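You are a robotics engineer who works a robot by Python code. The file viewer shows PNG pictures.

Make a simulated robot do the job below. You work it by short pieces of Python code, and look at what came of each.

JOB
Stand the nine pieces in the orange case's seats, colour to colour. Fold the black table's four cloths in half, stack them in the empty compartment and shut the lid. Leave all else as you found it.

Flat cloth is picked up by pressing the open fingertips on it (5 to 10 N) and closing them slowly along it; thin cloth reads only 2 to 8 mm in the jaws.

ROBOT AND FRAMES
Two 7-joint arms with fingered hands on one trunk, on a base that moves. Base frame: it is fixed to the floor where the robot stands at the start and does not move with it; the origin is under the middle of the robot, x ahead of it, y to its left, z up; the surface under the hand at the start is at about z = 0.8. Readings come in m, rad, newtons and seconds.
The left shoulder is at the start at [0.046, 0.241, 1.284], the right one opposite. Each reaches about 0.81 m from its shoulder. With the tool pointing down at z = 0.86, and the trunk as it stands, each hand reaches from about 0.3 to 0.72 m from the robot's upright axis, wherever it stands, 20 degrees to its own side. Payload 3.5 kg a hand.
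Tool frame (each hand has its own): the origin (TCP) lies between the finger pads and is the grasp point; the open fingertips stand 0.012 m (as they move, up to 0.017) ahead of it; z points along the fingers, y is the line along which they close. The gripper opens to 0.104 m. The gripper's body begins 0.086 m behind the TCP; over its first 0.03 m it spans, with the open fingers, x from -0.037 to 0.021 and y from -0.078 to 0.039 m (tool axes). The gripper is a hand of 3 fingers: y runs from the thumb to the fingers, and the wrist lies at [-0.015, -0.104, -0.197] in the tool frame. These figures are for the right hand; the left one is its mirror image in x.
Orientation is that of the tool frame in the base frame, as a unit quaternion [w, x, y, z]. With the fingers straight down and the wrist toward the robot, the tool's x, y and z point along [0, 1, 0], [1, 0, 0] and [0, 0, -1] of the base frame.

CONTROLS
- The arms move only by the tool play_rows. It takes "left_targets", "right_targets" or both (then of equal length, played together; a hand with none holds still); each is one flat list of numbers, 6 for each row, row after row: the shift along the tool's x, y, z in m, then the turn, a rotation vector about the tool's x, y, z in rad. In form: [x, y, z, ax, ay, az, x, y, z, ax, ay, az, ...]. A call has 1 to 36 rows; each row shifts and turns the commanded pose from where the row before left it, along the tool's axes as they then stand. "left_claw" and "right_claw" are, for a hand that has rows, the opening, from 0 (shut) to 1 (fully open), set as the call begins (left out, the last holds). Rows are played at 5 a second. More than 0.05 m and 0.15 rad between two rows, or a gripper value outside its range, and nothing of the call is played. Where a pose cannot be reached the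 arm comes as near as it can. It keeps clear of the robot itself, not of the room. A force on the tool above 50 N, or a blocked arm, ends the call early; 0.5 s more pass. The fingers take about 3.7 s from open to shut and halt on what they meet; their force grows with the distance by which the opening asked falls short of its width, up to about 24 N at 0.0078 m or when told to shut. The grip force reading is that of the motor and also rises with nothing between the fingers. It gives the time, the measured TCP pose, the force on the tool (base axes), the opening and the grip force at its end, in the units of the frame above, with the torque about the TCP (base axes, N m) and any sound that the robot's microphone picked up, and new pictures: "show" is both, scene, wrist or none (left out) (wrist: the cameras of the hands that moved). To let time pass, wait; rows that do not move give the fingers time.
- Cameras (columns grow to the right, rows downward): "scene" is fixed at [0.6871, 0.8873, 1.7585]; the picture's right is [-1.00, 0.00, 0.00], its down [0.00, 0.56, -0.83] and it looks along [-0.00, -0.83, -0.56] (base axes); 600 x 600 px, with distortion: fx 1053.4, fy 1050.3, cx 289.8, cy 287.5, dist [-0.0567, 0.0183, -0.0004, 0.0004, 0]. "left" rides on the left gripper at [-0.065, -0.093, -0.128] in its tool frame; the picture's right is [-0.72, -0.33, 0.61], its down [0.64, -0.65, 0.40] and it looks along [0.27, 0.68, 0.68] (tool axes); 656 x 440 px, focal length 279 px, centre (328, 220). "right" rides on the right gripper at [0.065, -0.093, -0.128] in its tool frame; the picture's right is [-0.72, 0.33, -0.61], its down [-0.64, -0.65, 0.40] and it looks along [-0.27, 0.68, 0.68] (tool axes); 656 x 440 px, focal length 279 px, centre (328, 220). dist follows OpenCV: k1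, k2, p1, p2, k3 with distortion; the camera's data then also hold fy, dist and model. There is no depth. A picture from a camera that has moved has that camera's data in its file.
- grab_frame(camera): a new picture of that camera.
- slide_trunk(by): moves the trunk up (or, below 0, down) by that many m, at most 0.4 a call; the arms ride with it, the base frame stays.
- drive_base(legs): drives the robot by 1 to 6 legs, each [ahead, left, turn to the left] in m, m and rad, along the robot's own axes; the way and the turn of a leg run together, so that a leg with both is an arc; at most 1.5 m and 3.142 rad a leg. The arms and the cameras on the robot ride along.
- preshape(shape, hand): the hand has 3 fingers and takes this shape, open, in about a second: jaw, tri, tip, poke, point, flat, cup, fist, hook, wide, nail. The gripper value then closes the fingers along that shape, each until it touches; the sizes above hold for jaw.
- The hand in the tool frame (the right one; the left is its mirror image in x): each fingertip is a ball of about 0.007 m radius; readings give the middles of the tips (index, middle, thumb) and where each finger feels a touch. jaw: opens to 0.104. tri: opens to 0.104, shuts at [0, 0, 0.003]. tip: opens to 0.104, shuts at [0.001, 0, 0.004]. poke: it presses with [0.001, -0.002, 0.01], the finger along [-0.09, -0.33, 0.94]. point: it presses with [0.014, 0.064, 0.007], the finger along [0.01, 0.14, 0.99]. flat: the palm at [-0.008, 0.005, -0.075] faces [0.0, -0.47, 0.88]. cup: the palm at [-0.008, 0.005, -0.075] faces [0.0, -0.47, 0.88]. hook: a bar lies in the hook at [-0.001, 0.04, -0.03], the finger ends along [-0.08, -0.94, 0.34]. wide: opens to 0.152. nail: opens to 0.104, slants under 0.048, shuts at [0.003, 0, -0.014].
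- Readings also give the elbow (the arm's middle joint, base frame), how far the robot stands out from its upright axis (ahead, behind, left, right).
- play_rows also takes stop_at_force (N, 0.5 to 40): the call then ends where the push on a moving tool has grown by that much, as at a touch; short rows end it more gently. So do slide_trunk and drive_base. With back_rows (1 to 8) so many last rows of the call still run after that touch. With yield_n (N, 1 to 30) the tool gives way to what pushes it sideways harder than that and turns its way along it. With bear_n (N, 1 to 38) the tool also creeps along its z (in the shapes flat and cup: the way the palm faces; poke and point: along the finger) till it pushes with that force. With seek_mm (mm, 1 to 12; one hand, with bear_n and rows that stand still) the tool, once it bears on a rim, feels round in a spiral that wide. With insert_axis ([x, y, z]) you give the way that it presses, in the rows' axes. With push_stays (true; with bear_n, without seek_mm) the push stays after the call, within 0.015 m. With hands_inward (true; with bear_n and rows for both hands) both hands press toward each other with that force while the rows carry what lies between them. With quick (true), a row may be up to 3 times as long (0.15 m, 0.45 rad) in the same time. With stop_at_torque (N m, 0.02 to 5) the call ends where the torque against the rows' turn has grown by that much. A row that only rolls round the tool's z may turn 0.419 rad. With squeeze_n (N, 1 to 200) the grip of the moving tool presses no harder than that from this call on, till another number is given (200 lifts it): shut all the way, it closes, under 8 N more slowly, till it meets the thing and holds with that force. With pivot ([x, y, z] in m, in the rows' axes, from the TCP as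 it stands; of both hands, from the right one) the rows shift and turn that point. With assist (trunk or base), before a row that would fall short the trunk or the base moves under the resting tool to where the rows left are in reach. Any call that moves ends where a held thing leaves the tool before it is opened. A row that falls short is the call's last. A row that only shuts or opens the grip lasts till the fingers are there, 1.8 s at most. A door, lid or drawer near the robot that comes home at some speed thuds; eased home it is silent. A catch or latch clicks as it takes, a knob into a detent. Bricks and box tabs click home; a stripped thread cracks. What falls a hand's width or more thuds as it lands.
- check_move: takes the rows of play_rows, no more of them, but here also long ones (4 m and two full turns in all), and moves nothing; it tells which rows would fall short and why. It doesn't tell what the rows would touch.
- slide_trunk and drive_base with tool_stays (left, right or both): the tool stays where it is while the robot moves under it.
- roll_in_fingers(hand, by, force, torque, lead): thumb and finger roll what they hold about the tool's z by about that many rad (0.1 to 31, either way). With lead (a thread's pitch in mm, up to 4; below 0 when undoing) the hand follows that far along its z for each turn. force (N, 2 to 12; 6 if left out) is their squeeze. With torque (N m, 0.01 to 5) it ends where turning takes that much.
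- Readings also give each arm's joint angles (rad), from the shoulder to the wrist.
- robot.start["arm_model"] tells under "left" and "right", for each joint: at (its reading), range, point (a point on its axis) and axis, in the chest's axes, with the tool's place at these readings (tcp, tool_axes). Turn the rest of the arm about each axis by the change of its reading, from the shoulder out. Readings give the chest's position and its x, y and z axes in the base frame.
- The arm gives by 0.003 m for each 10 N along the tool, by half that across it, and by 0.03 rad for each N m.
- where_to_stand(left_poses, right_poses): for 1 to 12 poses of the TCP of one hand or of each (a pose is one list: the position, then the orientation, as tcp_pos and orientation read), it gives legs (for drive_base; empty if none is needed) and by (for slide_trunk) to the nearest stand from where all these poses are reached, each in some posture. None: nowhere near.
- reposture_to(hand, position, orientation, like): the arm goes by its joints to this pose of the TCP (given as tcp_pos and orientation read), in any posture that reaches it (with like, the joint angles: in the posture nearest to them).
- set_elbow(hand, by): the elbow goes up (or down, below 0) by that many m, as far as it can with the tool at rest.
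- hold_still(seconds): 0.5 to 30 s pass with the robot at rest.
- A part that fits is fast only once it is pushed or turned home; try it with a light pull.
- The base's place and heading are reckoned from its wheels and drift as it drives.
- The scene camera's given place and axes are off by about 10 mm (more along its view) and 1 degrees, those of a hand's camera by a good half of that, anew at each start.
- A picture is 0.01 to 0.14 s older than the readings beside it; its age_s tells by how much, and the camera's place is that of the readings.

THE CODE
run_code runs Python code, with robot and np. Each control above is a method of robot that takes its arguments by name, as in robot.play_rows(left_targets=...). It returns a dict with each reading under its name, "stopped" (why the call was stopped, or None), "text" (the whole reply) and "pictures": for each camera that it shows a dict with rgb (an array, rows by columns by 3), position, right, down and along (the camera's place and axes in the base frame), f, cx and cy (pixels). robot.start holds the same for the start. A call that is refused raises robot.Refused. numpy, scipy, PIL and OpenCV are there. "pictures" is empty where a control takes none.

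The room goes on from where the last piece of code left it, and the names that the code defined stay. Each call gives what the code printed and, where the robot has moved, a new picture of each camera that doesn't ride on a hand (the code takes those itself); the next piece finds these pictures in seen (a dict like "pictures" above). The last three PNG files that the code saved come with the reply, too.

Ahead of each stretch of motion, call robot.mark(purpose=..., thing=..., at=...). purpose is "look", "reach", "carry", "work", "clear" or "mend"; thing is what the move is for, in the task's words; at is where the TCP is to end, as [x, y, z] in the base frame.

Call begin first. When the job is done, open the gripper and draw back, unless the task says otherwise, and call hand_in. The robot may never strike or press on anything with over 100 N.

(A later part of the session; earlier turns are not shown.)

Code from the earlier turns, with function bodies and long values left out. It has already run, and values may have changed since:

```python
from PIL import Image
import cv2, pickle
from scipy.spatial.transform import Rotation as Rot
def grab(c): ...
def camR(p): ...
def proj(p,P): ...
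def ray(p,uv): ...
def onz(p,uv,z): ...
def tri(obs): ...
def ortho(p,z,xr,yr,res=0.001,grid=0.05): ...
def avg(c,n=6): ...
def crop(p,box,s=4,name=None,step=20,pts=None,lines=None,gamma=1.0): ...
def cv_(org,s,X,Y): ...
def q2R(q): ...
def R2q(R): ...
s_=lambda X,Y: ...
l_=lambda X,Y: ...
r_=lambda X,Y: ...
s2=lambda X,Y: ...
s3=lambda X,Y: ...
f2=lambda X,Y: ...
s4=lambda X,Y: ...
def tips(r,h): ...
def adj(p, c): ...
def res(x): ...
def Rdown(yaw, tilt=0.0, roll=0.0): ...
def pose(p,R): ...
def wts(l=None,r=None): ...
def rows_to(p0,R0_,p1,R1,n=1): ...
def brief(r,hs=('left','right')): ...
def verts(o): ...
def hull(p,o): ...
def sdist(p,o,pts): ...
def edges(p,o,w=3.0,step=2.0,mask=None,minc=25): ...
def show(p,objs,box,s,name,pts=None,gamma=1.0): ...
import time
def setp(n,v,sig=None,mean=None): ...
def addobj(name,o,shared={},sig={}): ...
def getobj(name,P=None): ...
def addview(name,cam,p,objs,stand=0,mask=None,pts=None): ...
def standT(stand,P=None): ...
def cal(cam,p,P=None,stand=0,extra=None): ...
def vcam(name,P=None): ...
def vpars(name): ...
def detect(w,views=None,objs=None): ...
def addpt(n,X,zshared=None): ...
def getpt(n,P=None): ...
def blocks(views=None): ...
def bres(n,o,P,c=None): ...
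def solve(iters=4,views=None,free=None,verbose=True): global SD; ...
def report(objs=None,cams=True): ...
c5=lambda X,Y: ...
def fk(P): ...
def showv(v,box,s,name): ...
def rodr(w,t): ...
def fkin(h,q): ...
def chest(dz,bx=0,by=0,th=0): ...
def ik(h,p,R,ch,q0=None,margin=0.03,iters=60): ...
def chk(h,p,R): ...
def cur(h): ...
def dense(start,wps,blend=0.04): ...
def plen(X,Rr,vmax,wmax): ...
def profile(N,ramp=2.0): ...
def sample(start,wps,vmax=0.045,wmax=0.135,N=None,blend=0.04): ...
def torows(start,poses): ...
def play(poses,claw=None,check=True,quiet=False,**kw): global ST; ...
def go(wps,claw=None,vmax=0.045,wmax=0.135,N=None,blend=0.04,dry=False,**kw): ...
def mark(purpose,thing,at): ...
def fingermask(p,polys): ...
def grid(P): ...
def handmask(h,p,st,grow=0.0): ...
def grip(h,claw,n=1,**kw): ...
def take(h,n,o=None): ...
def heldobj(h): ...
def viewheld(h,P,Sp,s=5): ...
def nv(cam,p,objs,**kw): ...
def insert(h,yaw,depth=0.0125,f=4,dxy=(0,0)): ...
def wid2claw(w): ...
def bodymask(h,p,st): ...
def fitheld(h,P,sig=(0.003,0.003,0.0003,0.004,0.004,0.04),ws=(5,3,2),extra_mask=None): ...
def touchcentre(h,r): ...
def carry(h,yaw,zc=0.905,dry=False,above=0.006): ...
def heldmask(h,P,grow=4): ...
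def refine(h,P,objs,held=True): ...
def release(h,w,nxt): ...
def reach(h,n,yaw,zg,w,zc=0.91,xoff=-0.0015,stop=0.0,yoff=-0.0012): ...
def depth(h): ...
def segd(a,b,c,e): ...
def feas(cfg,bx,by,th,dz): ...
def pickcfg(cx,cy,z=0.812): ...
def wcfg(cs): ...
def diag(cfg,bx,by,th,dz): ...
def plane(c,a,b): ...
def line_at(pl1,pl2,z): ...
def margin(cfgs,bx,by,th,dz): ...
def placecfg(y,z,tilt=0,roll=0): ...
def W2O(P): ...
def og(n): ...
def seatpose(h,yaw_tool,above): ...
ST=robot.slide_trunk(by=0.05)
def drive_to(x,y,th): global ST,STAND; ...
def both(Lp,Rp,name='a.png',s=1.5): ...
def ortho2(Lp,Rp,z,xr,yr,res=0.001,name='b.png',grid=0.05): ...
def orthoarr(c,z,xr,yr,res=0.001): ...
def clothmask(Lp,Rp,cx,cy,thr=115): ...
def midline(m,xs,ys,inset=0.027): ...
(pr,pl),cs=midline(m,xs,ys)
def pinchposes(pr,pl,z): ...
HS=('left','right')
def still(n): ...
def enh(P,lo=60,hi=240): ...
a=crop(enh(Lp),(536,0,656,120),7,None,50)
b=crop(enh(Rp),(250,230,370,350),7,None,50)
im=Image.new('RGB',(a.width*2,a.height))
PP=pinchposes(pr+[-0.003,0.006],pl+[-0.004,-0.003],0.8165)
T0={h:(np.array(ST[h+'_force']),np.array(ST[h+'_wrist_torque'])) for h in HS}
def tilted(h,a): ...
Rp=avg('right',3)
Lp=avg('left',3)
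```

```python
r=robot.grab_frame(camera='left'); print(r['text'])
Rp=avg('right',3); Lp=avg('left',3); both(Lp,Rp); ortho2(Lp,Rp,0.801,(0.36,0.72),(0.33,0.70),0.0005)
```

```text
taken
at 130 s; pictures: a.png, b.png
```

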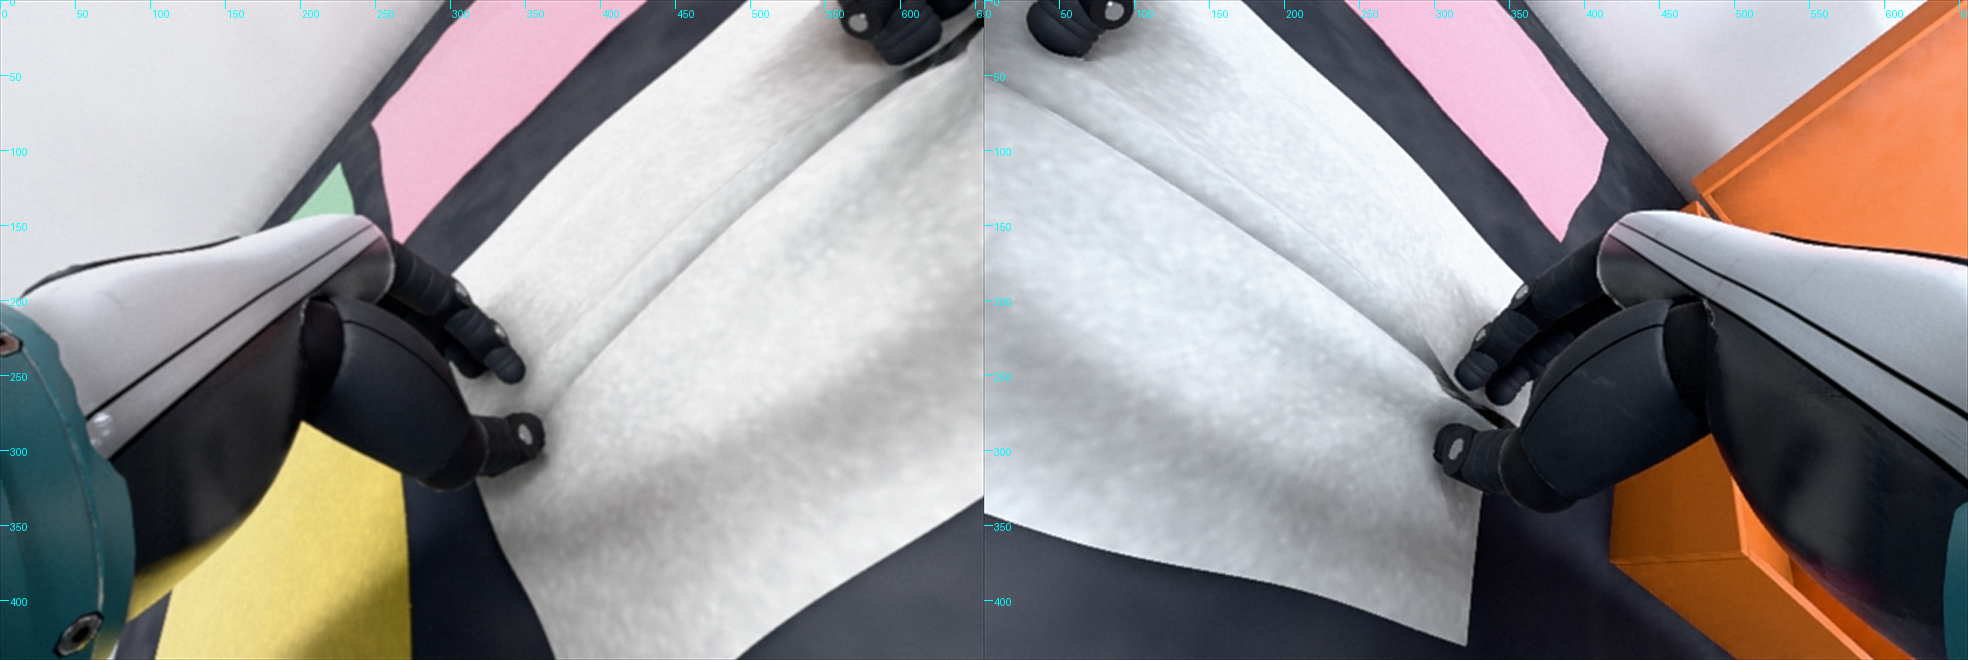

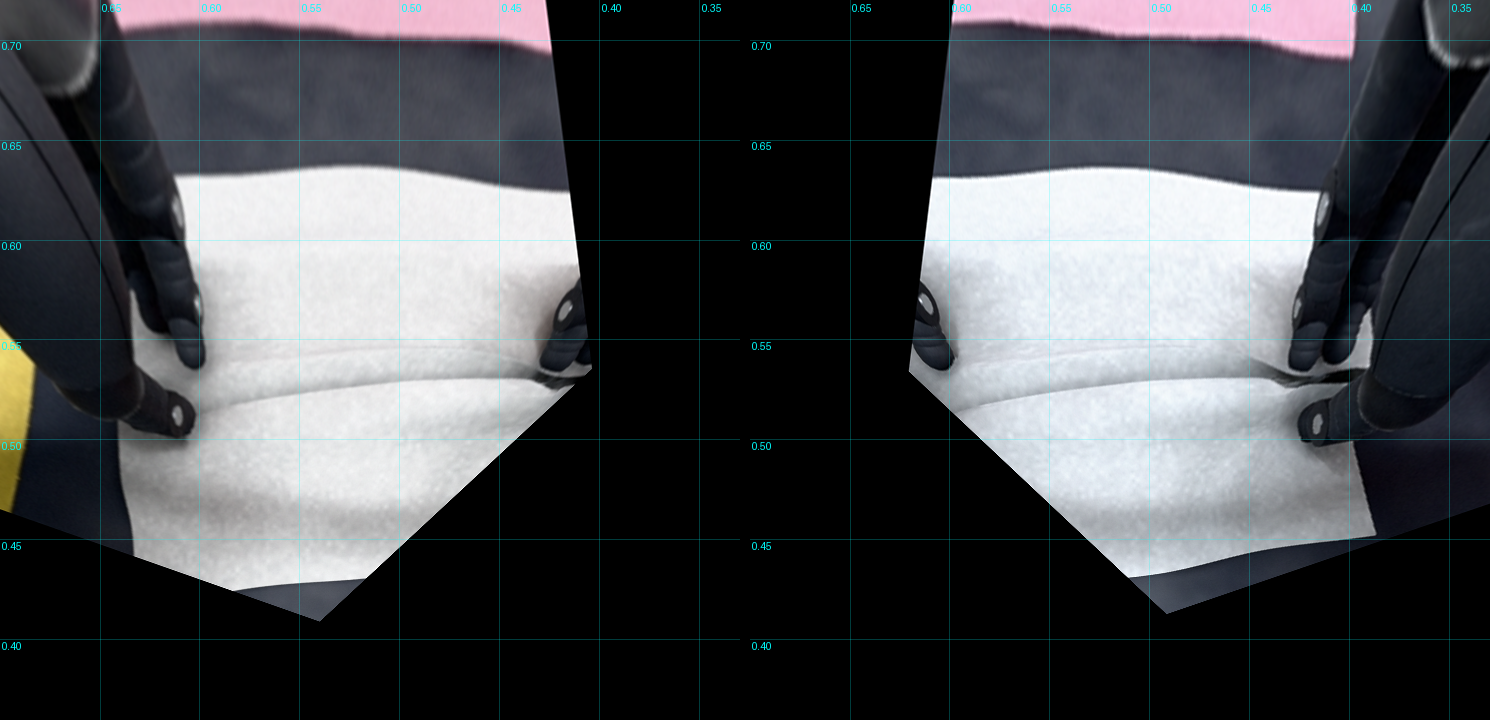

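```python
Rp=avg('right',8); Lp=avg('left',8)
a=crop(enh(Lp),(270,170,470,370),4.5,None,50); b=crop(enh(Rp),(200,170,400,370),4.5,None,50)
im=Image.new('RGB',(a.width*2,a.height)); im.paste(a,(0,0)); im.paste(b,(a.width,0)); im.save('a.png')
a=crop(enh(Lp),(496,0,656,120),5.5,None,50); b=crop(enh(Rp),(0,0,160,120),5.5,None,50)
im=Image.new('RGB',(a.width*2,a.height)); im.paste(a,(0,0)); im.paste(b,(a.width,0)); im.save('b.png')
both(enh(Lp),enh(Rp),'c.png')
```

```text
at 130 s; pictures: a.png, b.png, c.png
```

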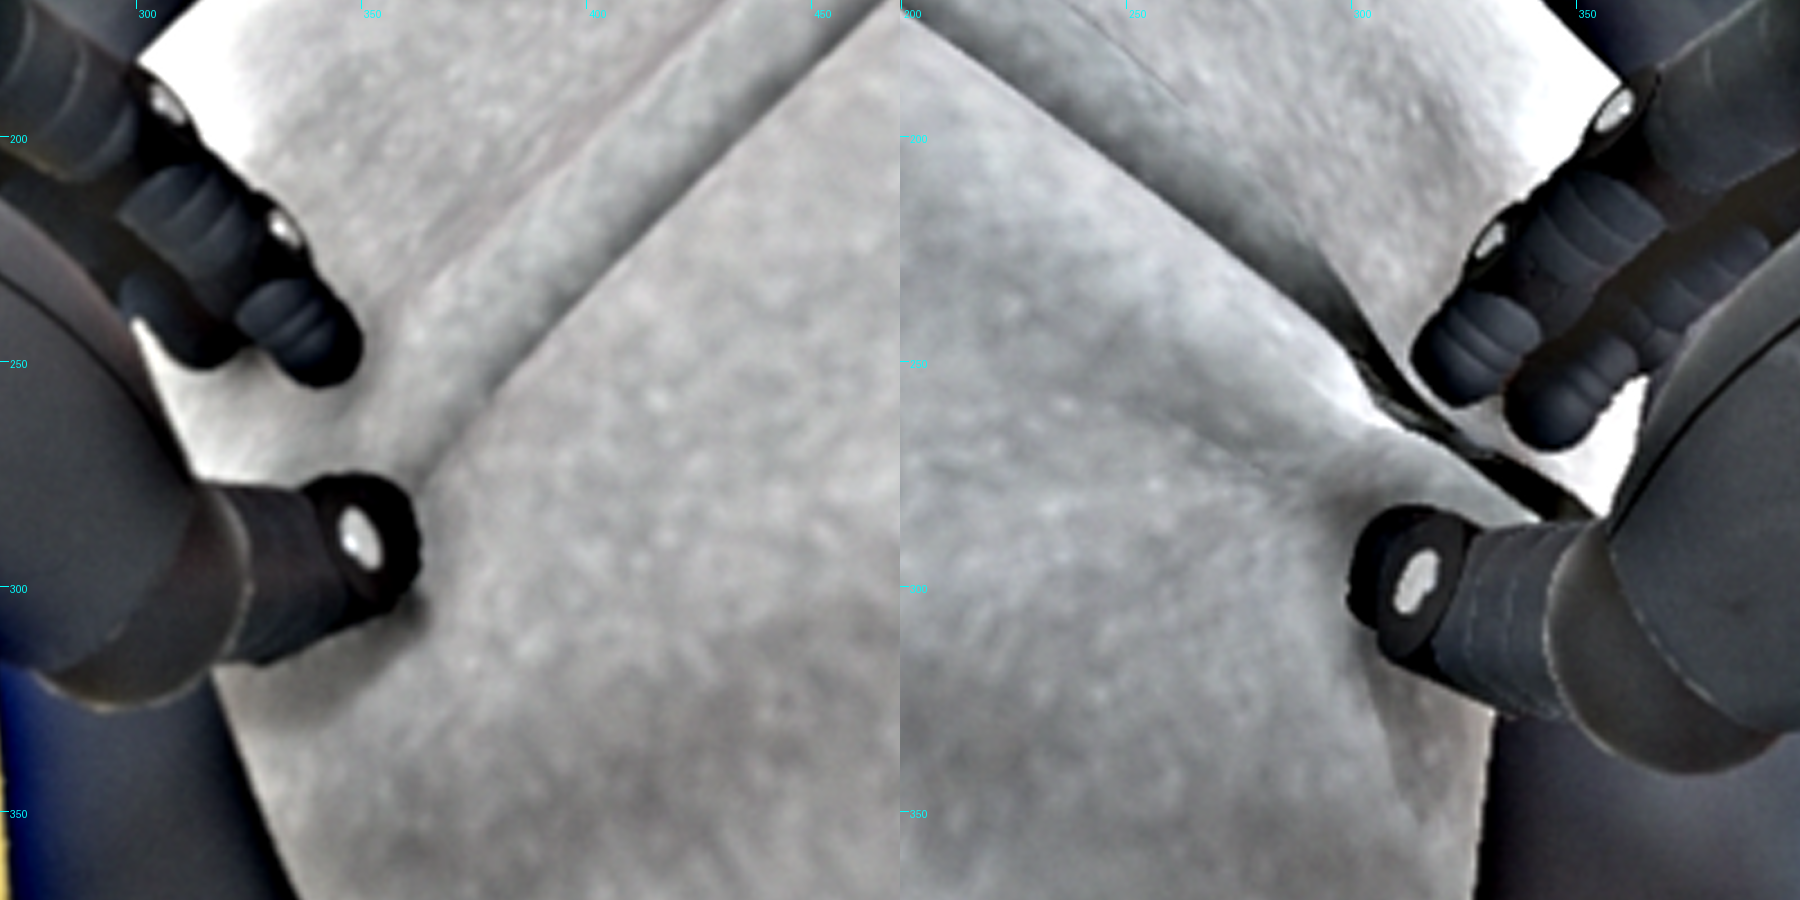

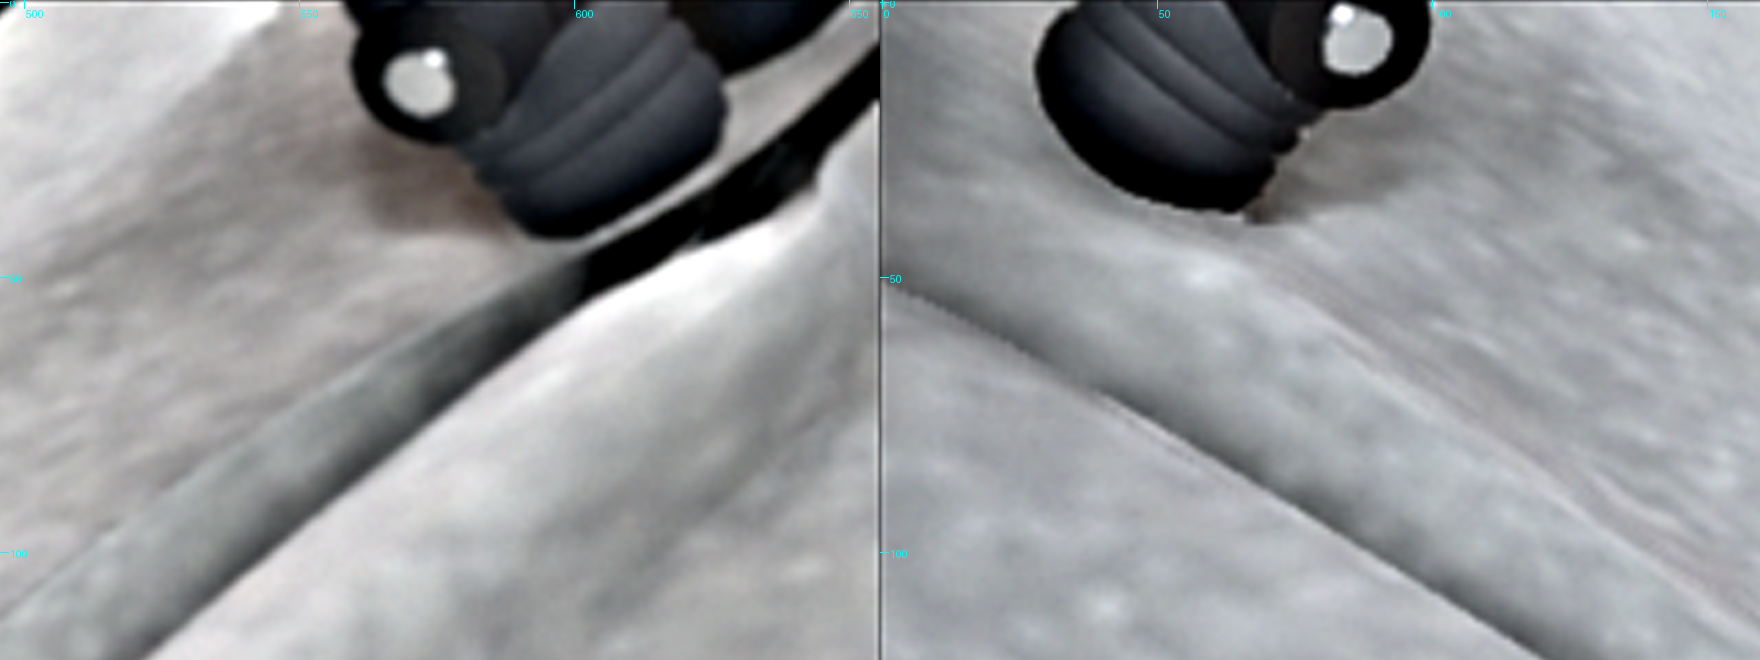

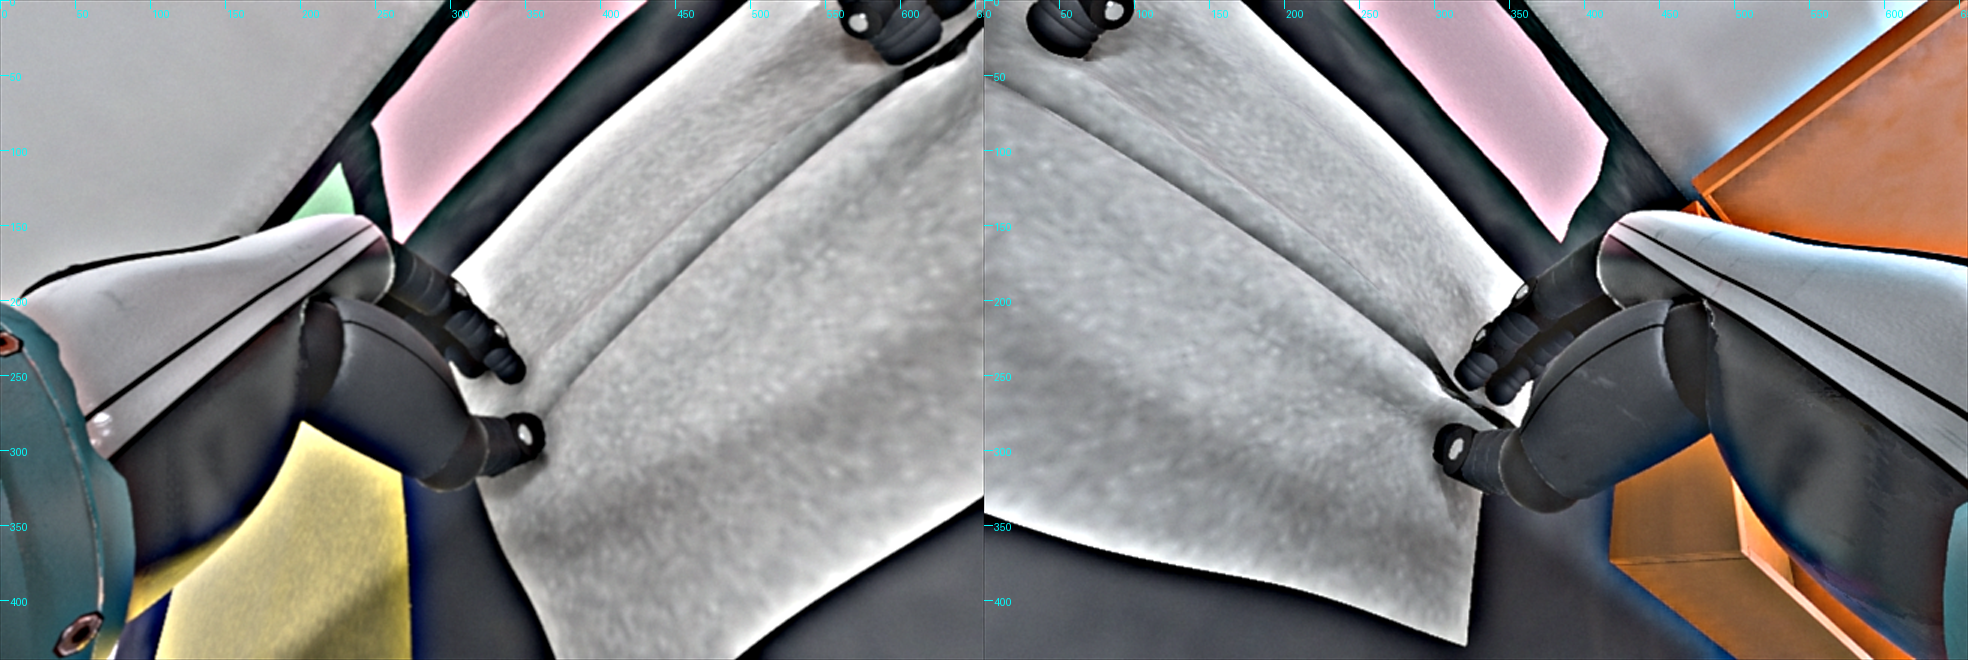

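```python
mark('work','white cloth',cur('right')[0])
play(still(6),claw={h:0.0 for h in HS},check=False,bear_n=5)
for h in HS: print(h,ST[h+'_fingertips'],ST.get(h+'_touch'))
Rp=avg('right',3); Lp=avg('left',3); both(Lp,Rp); ortho2(Lp,Rp,0.801,(0.36,0.72),(0.33,0.70),0.0005)
```

```text
left n=6 t=132.6 stop=stopped in row 6 (left hand): the held thing left the tool; the commanded pose is now the measured one p=[0.5216 0.6096 0.8113] err=[ 1.7  1.3 -0.6] rot=[0.0043 0.0071 0.0014] F=[0.4, 0.9, 3.8] w=0.0 g=0.0
right n=6 t=132.6 stop=stopped in row 6 (left hand): the held thing left the tool; the commanded pose is now the measured one p=[0.5192 0.423  0.8138] err=[-0.5  1.3  2. ] rot=[ 0.0043 -0.0043 -0.0028] F=[-0.9, 0.6, 2.3] w=0.0029 g=23.9
    ['left_mean force: [0.46, -0.02, 4.46]', 'right_mean force: [2.03, 1.82, 6.17]', "left joints allow a turn about the tool's z of: [4.189, -1.571]", "right joints allow a turn about the tool's z of: [1.571, -4.189]", 'stopped in row 6 (left hand): the held thing left the tool; the commanded pose is now the measured one']
left [[-0.0064, 0.0013, 0.0028], [0.0105, 0.0104, 0.0035], [0.0034, -0.0002, 0.0015]] None
right [[0.0068, 0.0072, 0.004], [-0.0095, 0.0046, 0.0032], [0.004, -0.0082, 0.0012]] None
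at 133 s; pictures: scene, a.png, b.png
```

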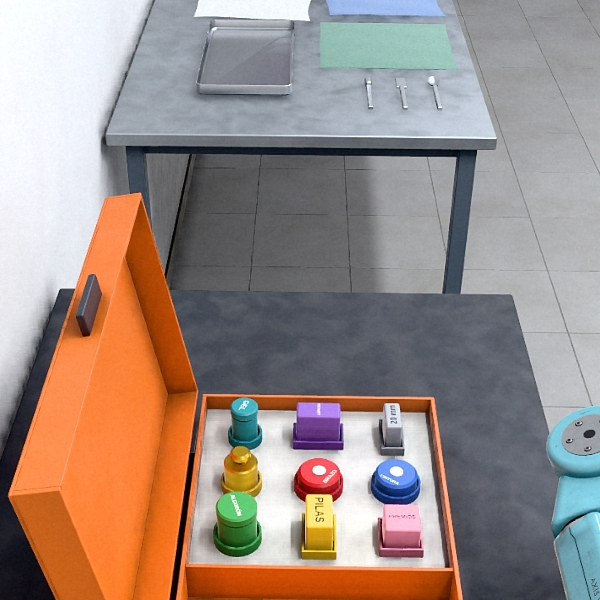

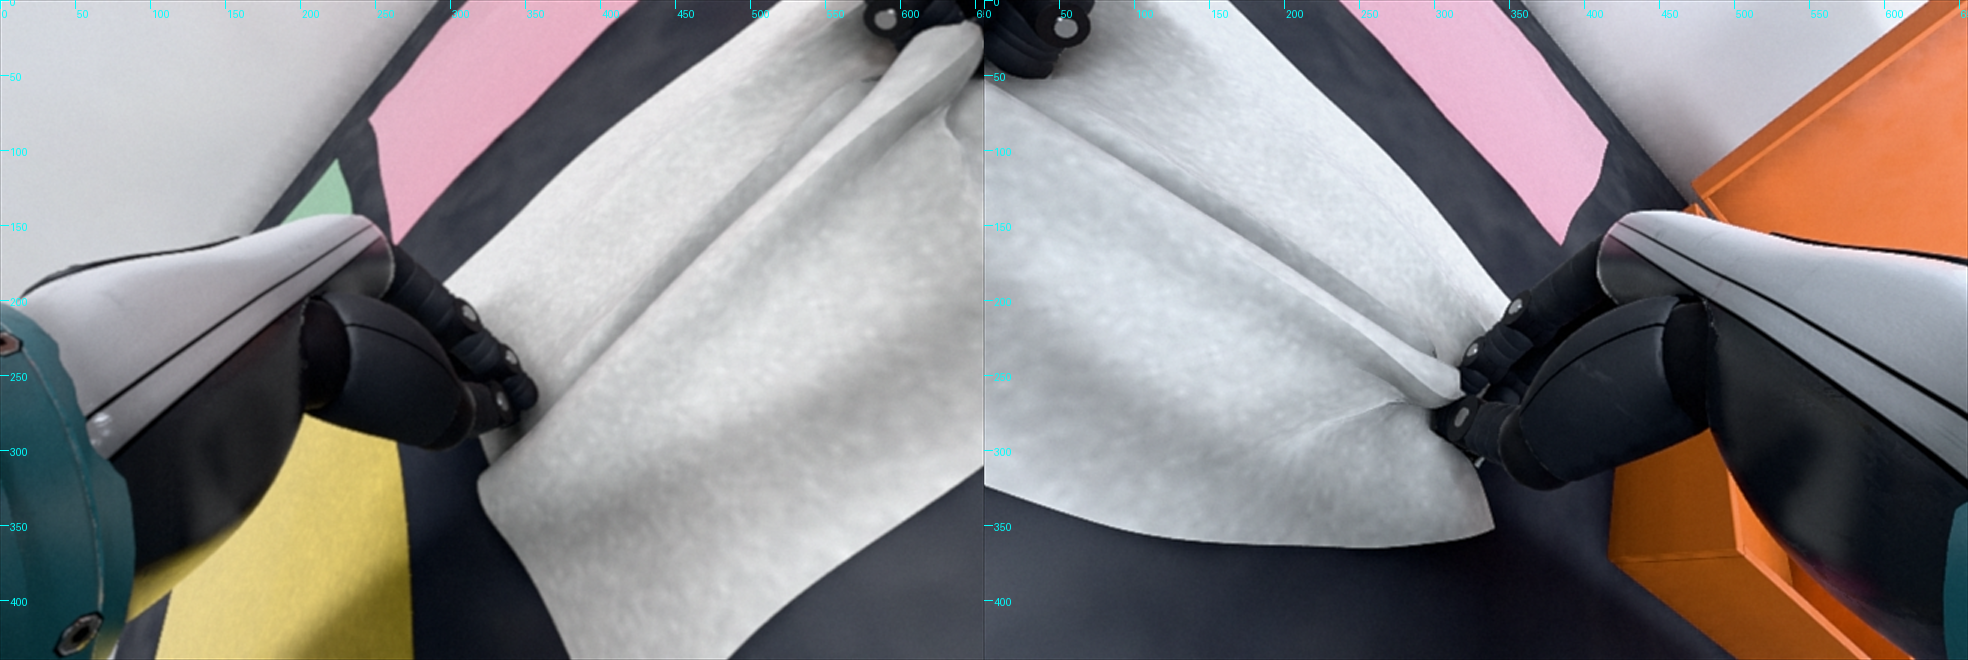

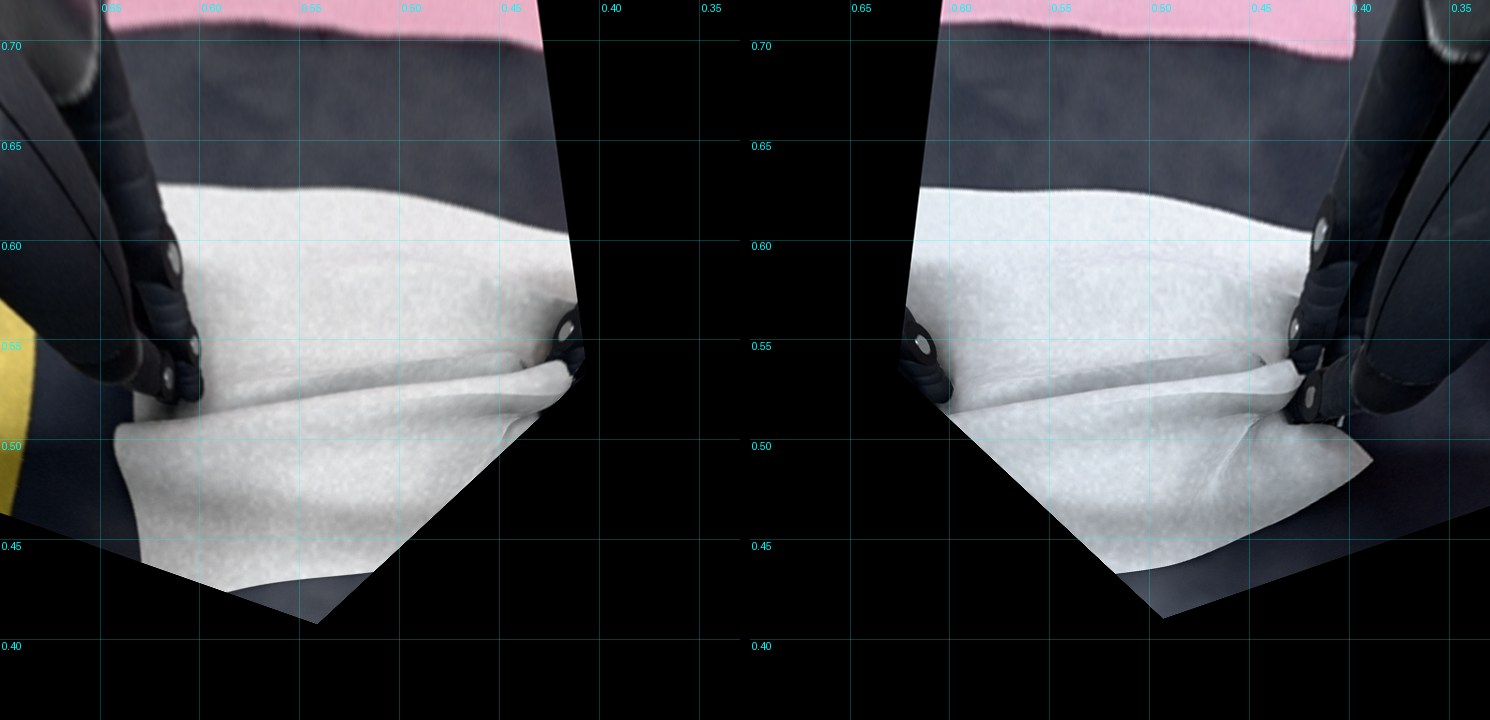

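```python
def tiltof(h):
    R=cur(h)[1]; return round(float(np.arcsin(R[2,1])),4),round(float(np.arcsin(R[2,0])),4)
print({h:tiltof(h) for h in HS})
mark('mend','white cloth',cur('right')[0])
play({'right':[cur('right')]*18},claw={'right':1.0},check=False,bear_n=6)
h='right'; print(np.array(ST[h+'_force'])-T0[h][0],np.array(ST[h+'_wrist_torque'])-T0[h][1],ST[h+'_fingertips'],ST.get(h+'_touch'),tiltof(h))
Rp=avg('right',3); Lp=avg('left',3); both(Lp,Rp); ortho2(Lp,Rp,0.801,(0.36,0.72),(0.33,0.70),0.0005)
```

```text
{'left': (0.0014, -0.0014), 'right': (0.017, 0.0029)}
right n=18 t=137.2 stop=None p=[0.5203 0.4228 0.8105] err=[ 1.1 -0.2 -3.3] rot=[-0.0015 -0.0127 -0.    ] F=[-2.0, 0.2, 5.6] w=0.097 g=0.1
    ['left_mean force: [3.68, -1.24, 6.74]', 'right_mean force: [-2.02, 0.1, 5.06]', 'right_touch: [-, -, [0.0004, -0.0592, 0.0091]]', "right joints allow a turn about the tool's z of: [1.571, -4.189]"]
[-1.6  0.2  5.2] [-0.1  -0.23 -0.05] [[0.0059, 0.057, 0.0031], [-0.0111, 0.0587, 0.0037], [-0.0006, -0.0585, 0.0028]] [None, None, [0.0004, -0.0592, 0.0091]] (0.0297, 0.0015)
at 137 s; pictures: scene, a.png, b.png
```

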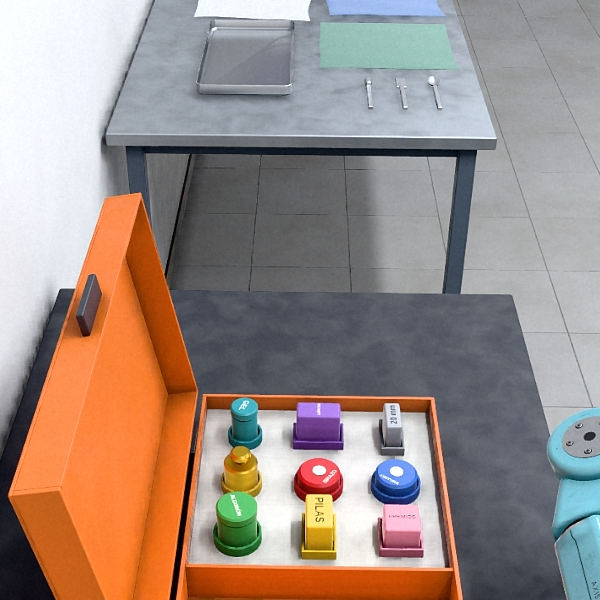

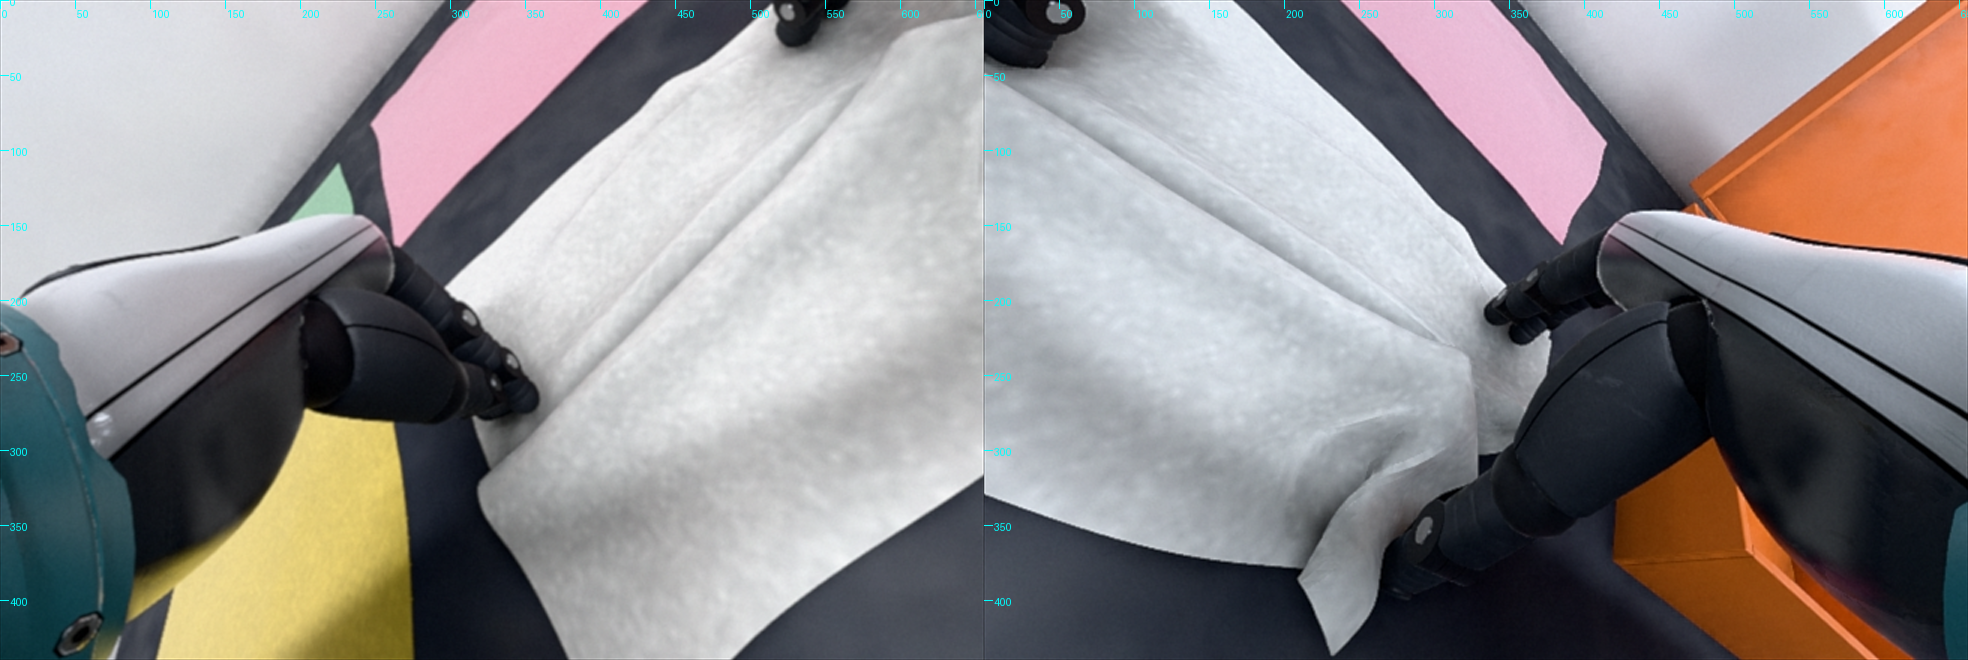

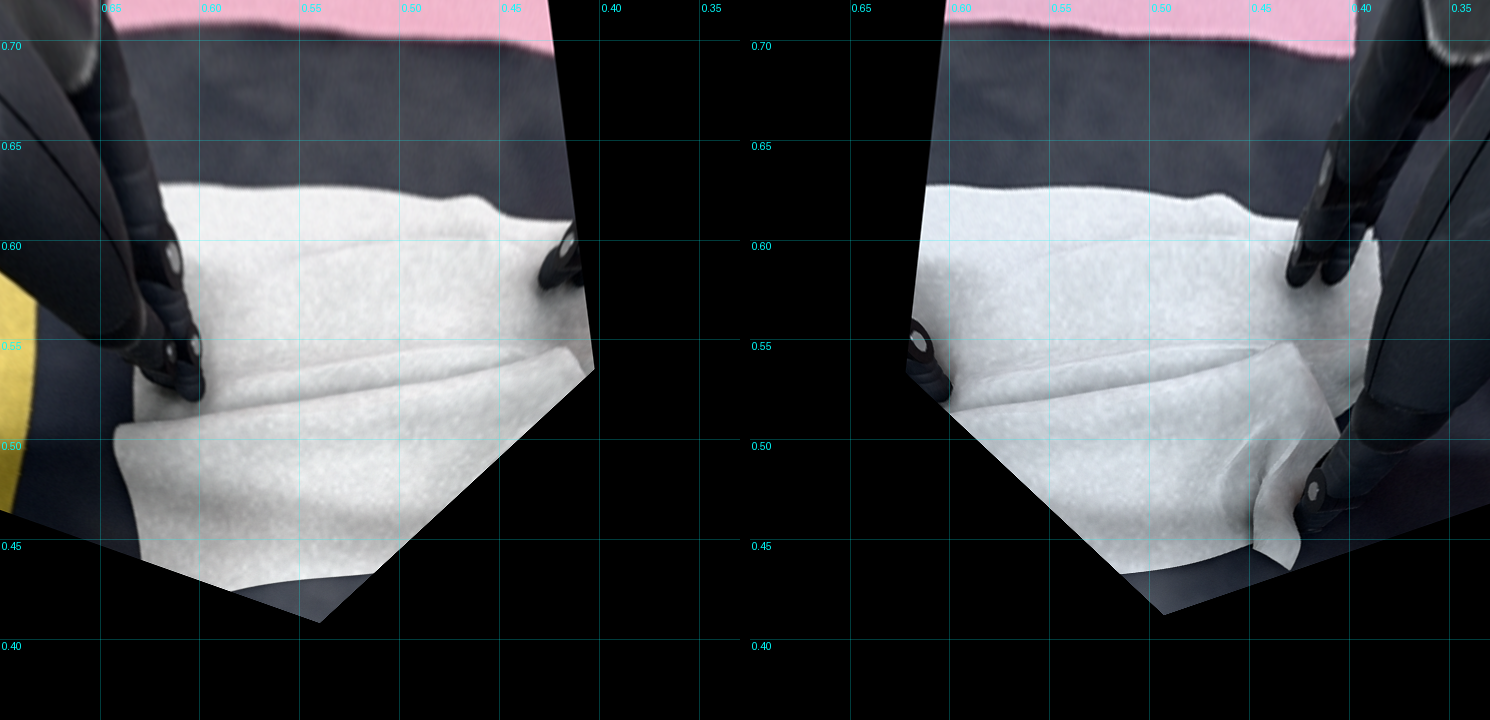

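```python
LOG=[]
def snap(tag,n=3):
    global Lp,Rp
    Rp=avg('right',n); Lp=avg('left',n); LOG.append((tag,Lp,Rp,ST))
snap('before stroke')
def flow(i,j,h,pts,z=0.802,win=0.012,rng=0.04):
    out=[]
    k=1 if h=='left' else 2
    for x,y in pts:
        A=orthoarr(cal(h,LOG[i][k]),z,(x-win,x+win),(y-win,y+win),0.0005)[0].mean(-1).astype(np.float32)
        B=orthoarr(cal(h,LOG[j][k]),z,(x-win-rng,x+win+rng),(y-win-rng,y+win+rng),0.0005)[0].mean(-1).astype(np.float32)
        hp=lambda a:a-cv2.GaussianBlur(a,(0,0),5)
        M=cv2.matchTemplate(hp(B),hp(A),cv2.TM_CCOEFF_NORMED); a,b=np.unravel_index(M.argmax(),M.shape)
        out.append(((x,y),(round(a*0.5-rng*1000,1),round(b*0.5-rng*1000,1)),round(float(M.max()),2)))
    return out
p,R=cur('left'); t0=time.time()
mark('mend','white cloth',p+[0.02,0,0])
play({'left':[(p+[0.02*(i+1)/20,0,0],R) for i in range(20)]},check=False,bear_n=7)
print('wall',time.time()-t0,ST['left_fingertips'])
snap('slow stroke'); both(Lp,Rp); ortho2(Lp,Rp,0.801,(0.36,0.72),(0.33,0.70),0.0005)
print(flow(-2,-1,'left',[(0.55,0.58),(0.58,0.58),(0.46,0.60),(0.46,0.55)]))
```

```text
left n=20 t=144.0 stop=None p=[0.5391 0.6089 0.8117] err=[-3.5  0.7 -1.4] rot=[0.0028 0.0085 0.0014] F=[-5.0, -0.3, 7.7] w=0.0 g=23.9
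    ['right_touch: [-, -, [0.0002, -0.06, 0.009]]', "left joints allow a turn about the tool's z of: [4.014, -1.745]"]
wall 7.80633544921875 [[-0.0057, -0.0023, 0.0036], [0.0119, 0.0058, 0.0029], [0.0039, 0.0051, 0.0008]]
[((0.55, 0.58), (np.float64(10.0), np.float64(0.0)), 0.46), ((0.58, 0.58), (np.float64(-8.0), np.float64(-9.5)), 0.32), ((0.46, 0.6), (np.float64(-36.0), np.float64(18.0)), 0.95), ((0.46, 0.55), (np.float64(0.0), np.float64(0.0)), 0.74)]
at 144 s; pictures: scene, a.png, b.png
```

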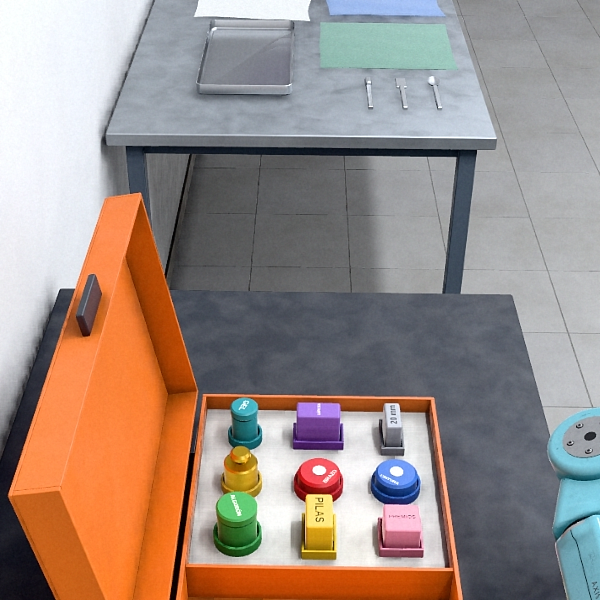

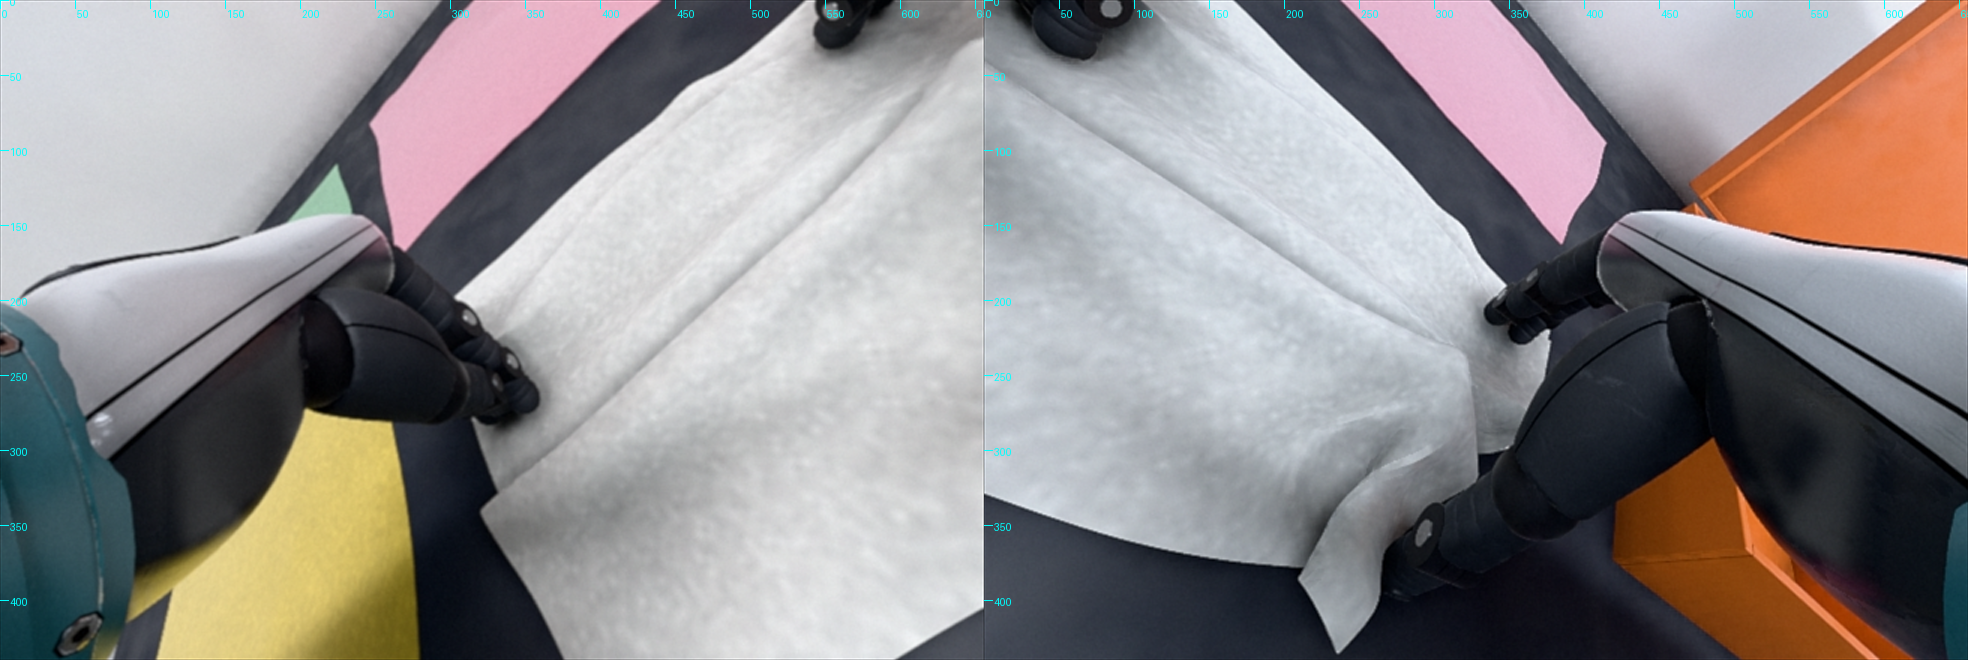

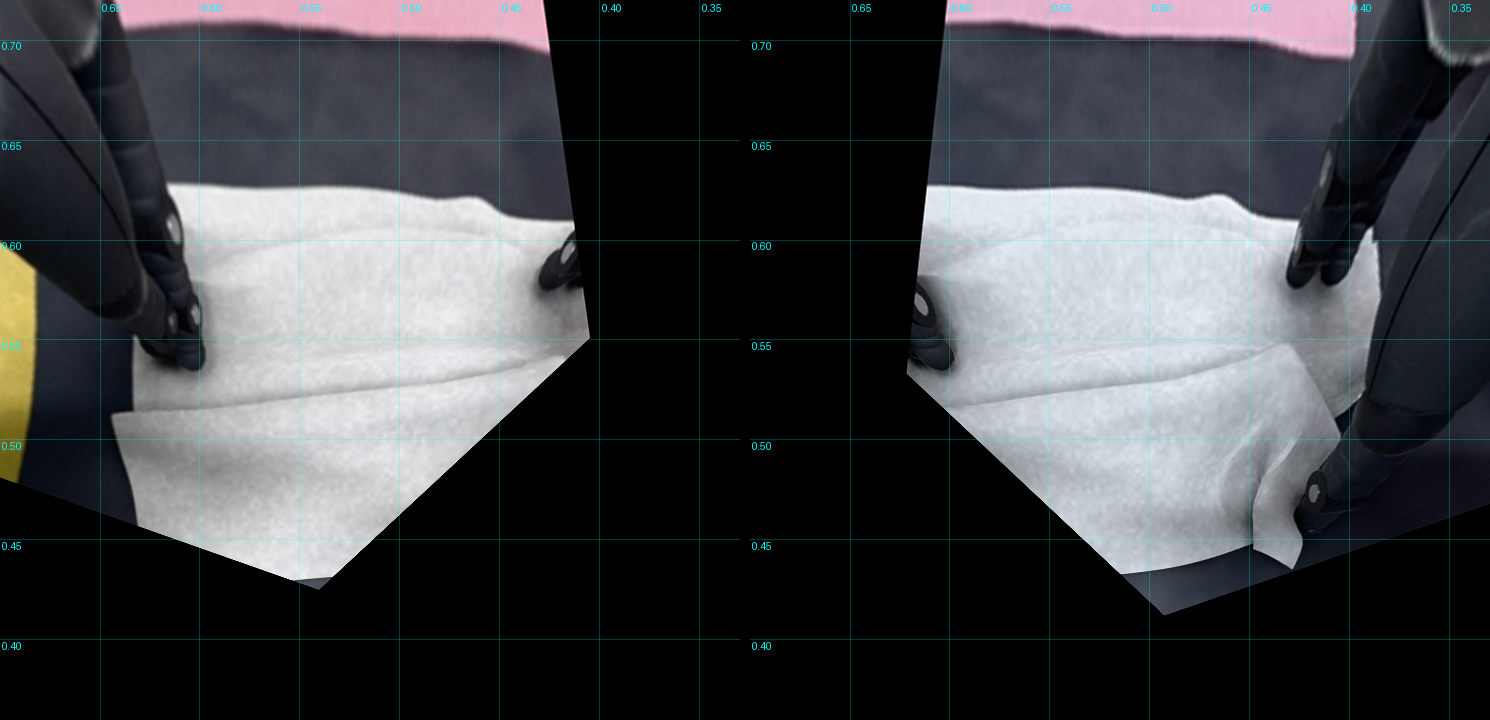

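```python
mark('mend','white cloth',[0.58,0.415,0.816])
go({h:[(cur(h)[0]+[0.0,0,0.035],Rdown(0))] for h in HS},claw={'left':0.3},vmax=0.015)
for h in HS:
    ST=robot.preshape(shape='tip',hand=h); print(ST[h+'_fingertips'],ST[h+'_grip_width'])
snap('tip'); both(Lp,Rp); ortho2(Lp,Rp,0.801,(0.36,0.72),(0.33,0.70),0.0005)
```

```text
left n=4 t=145.5 stop=None p=[0.5405 0.6092 0.8446] err=[ 1.4  0.3 -2.1] rot=[-0.0042 -0.0014  0.0028] F=[0.5, 0.6, 0.1] w=0.0281 g=0.0
right n=4 t=145.5 stop=None p=[0.5202 0.4222 0.8426] err=[ 0.1 -0.4 -2.8] rot=[0.0042 0.0127 0.    ] F=[-0.3, 0.0, -0.2] w=0.0965 g=0.1
    ["left joints allow a turn about the tool's z of: [4.014, -1.745]", "right joints allow a turn about the tool's z of: [1.571, -4.189]"]
[[-0.0004, 0.0577, 0.0021], [0.009, -0.0036, -0.0425], [0.0002, -0.0579, 0.0019]] 0.0966
[[0.0, 0.0579, 0.0026], [-0.0095, -0.0037, -0.0456], [0.0005, -0.0589, 0.0013]] 0.0975
at 148 s; pictures: scene, a.png, b.png
```

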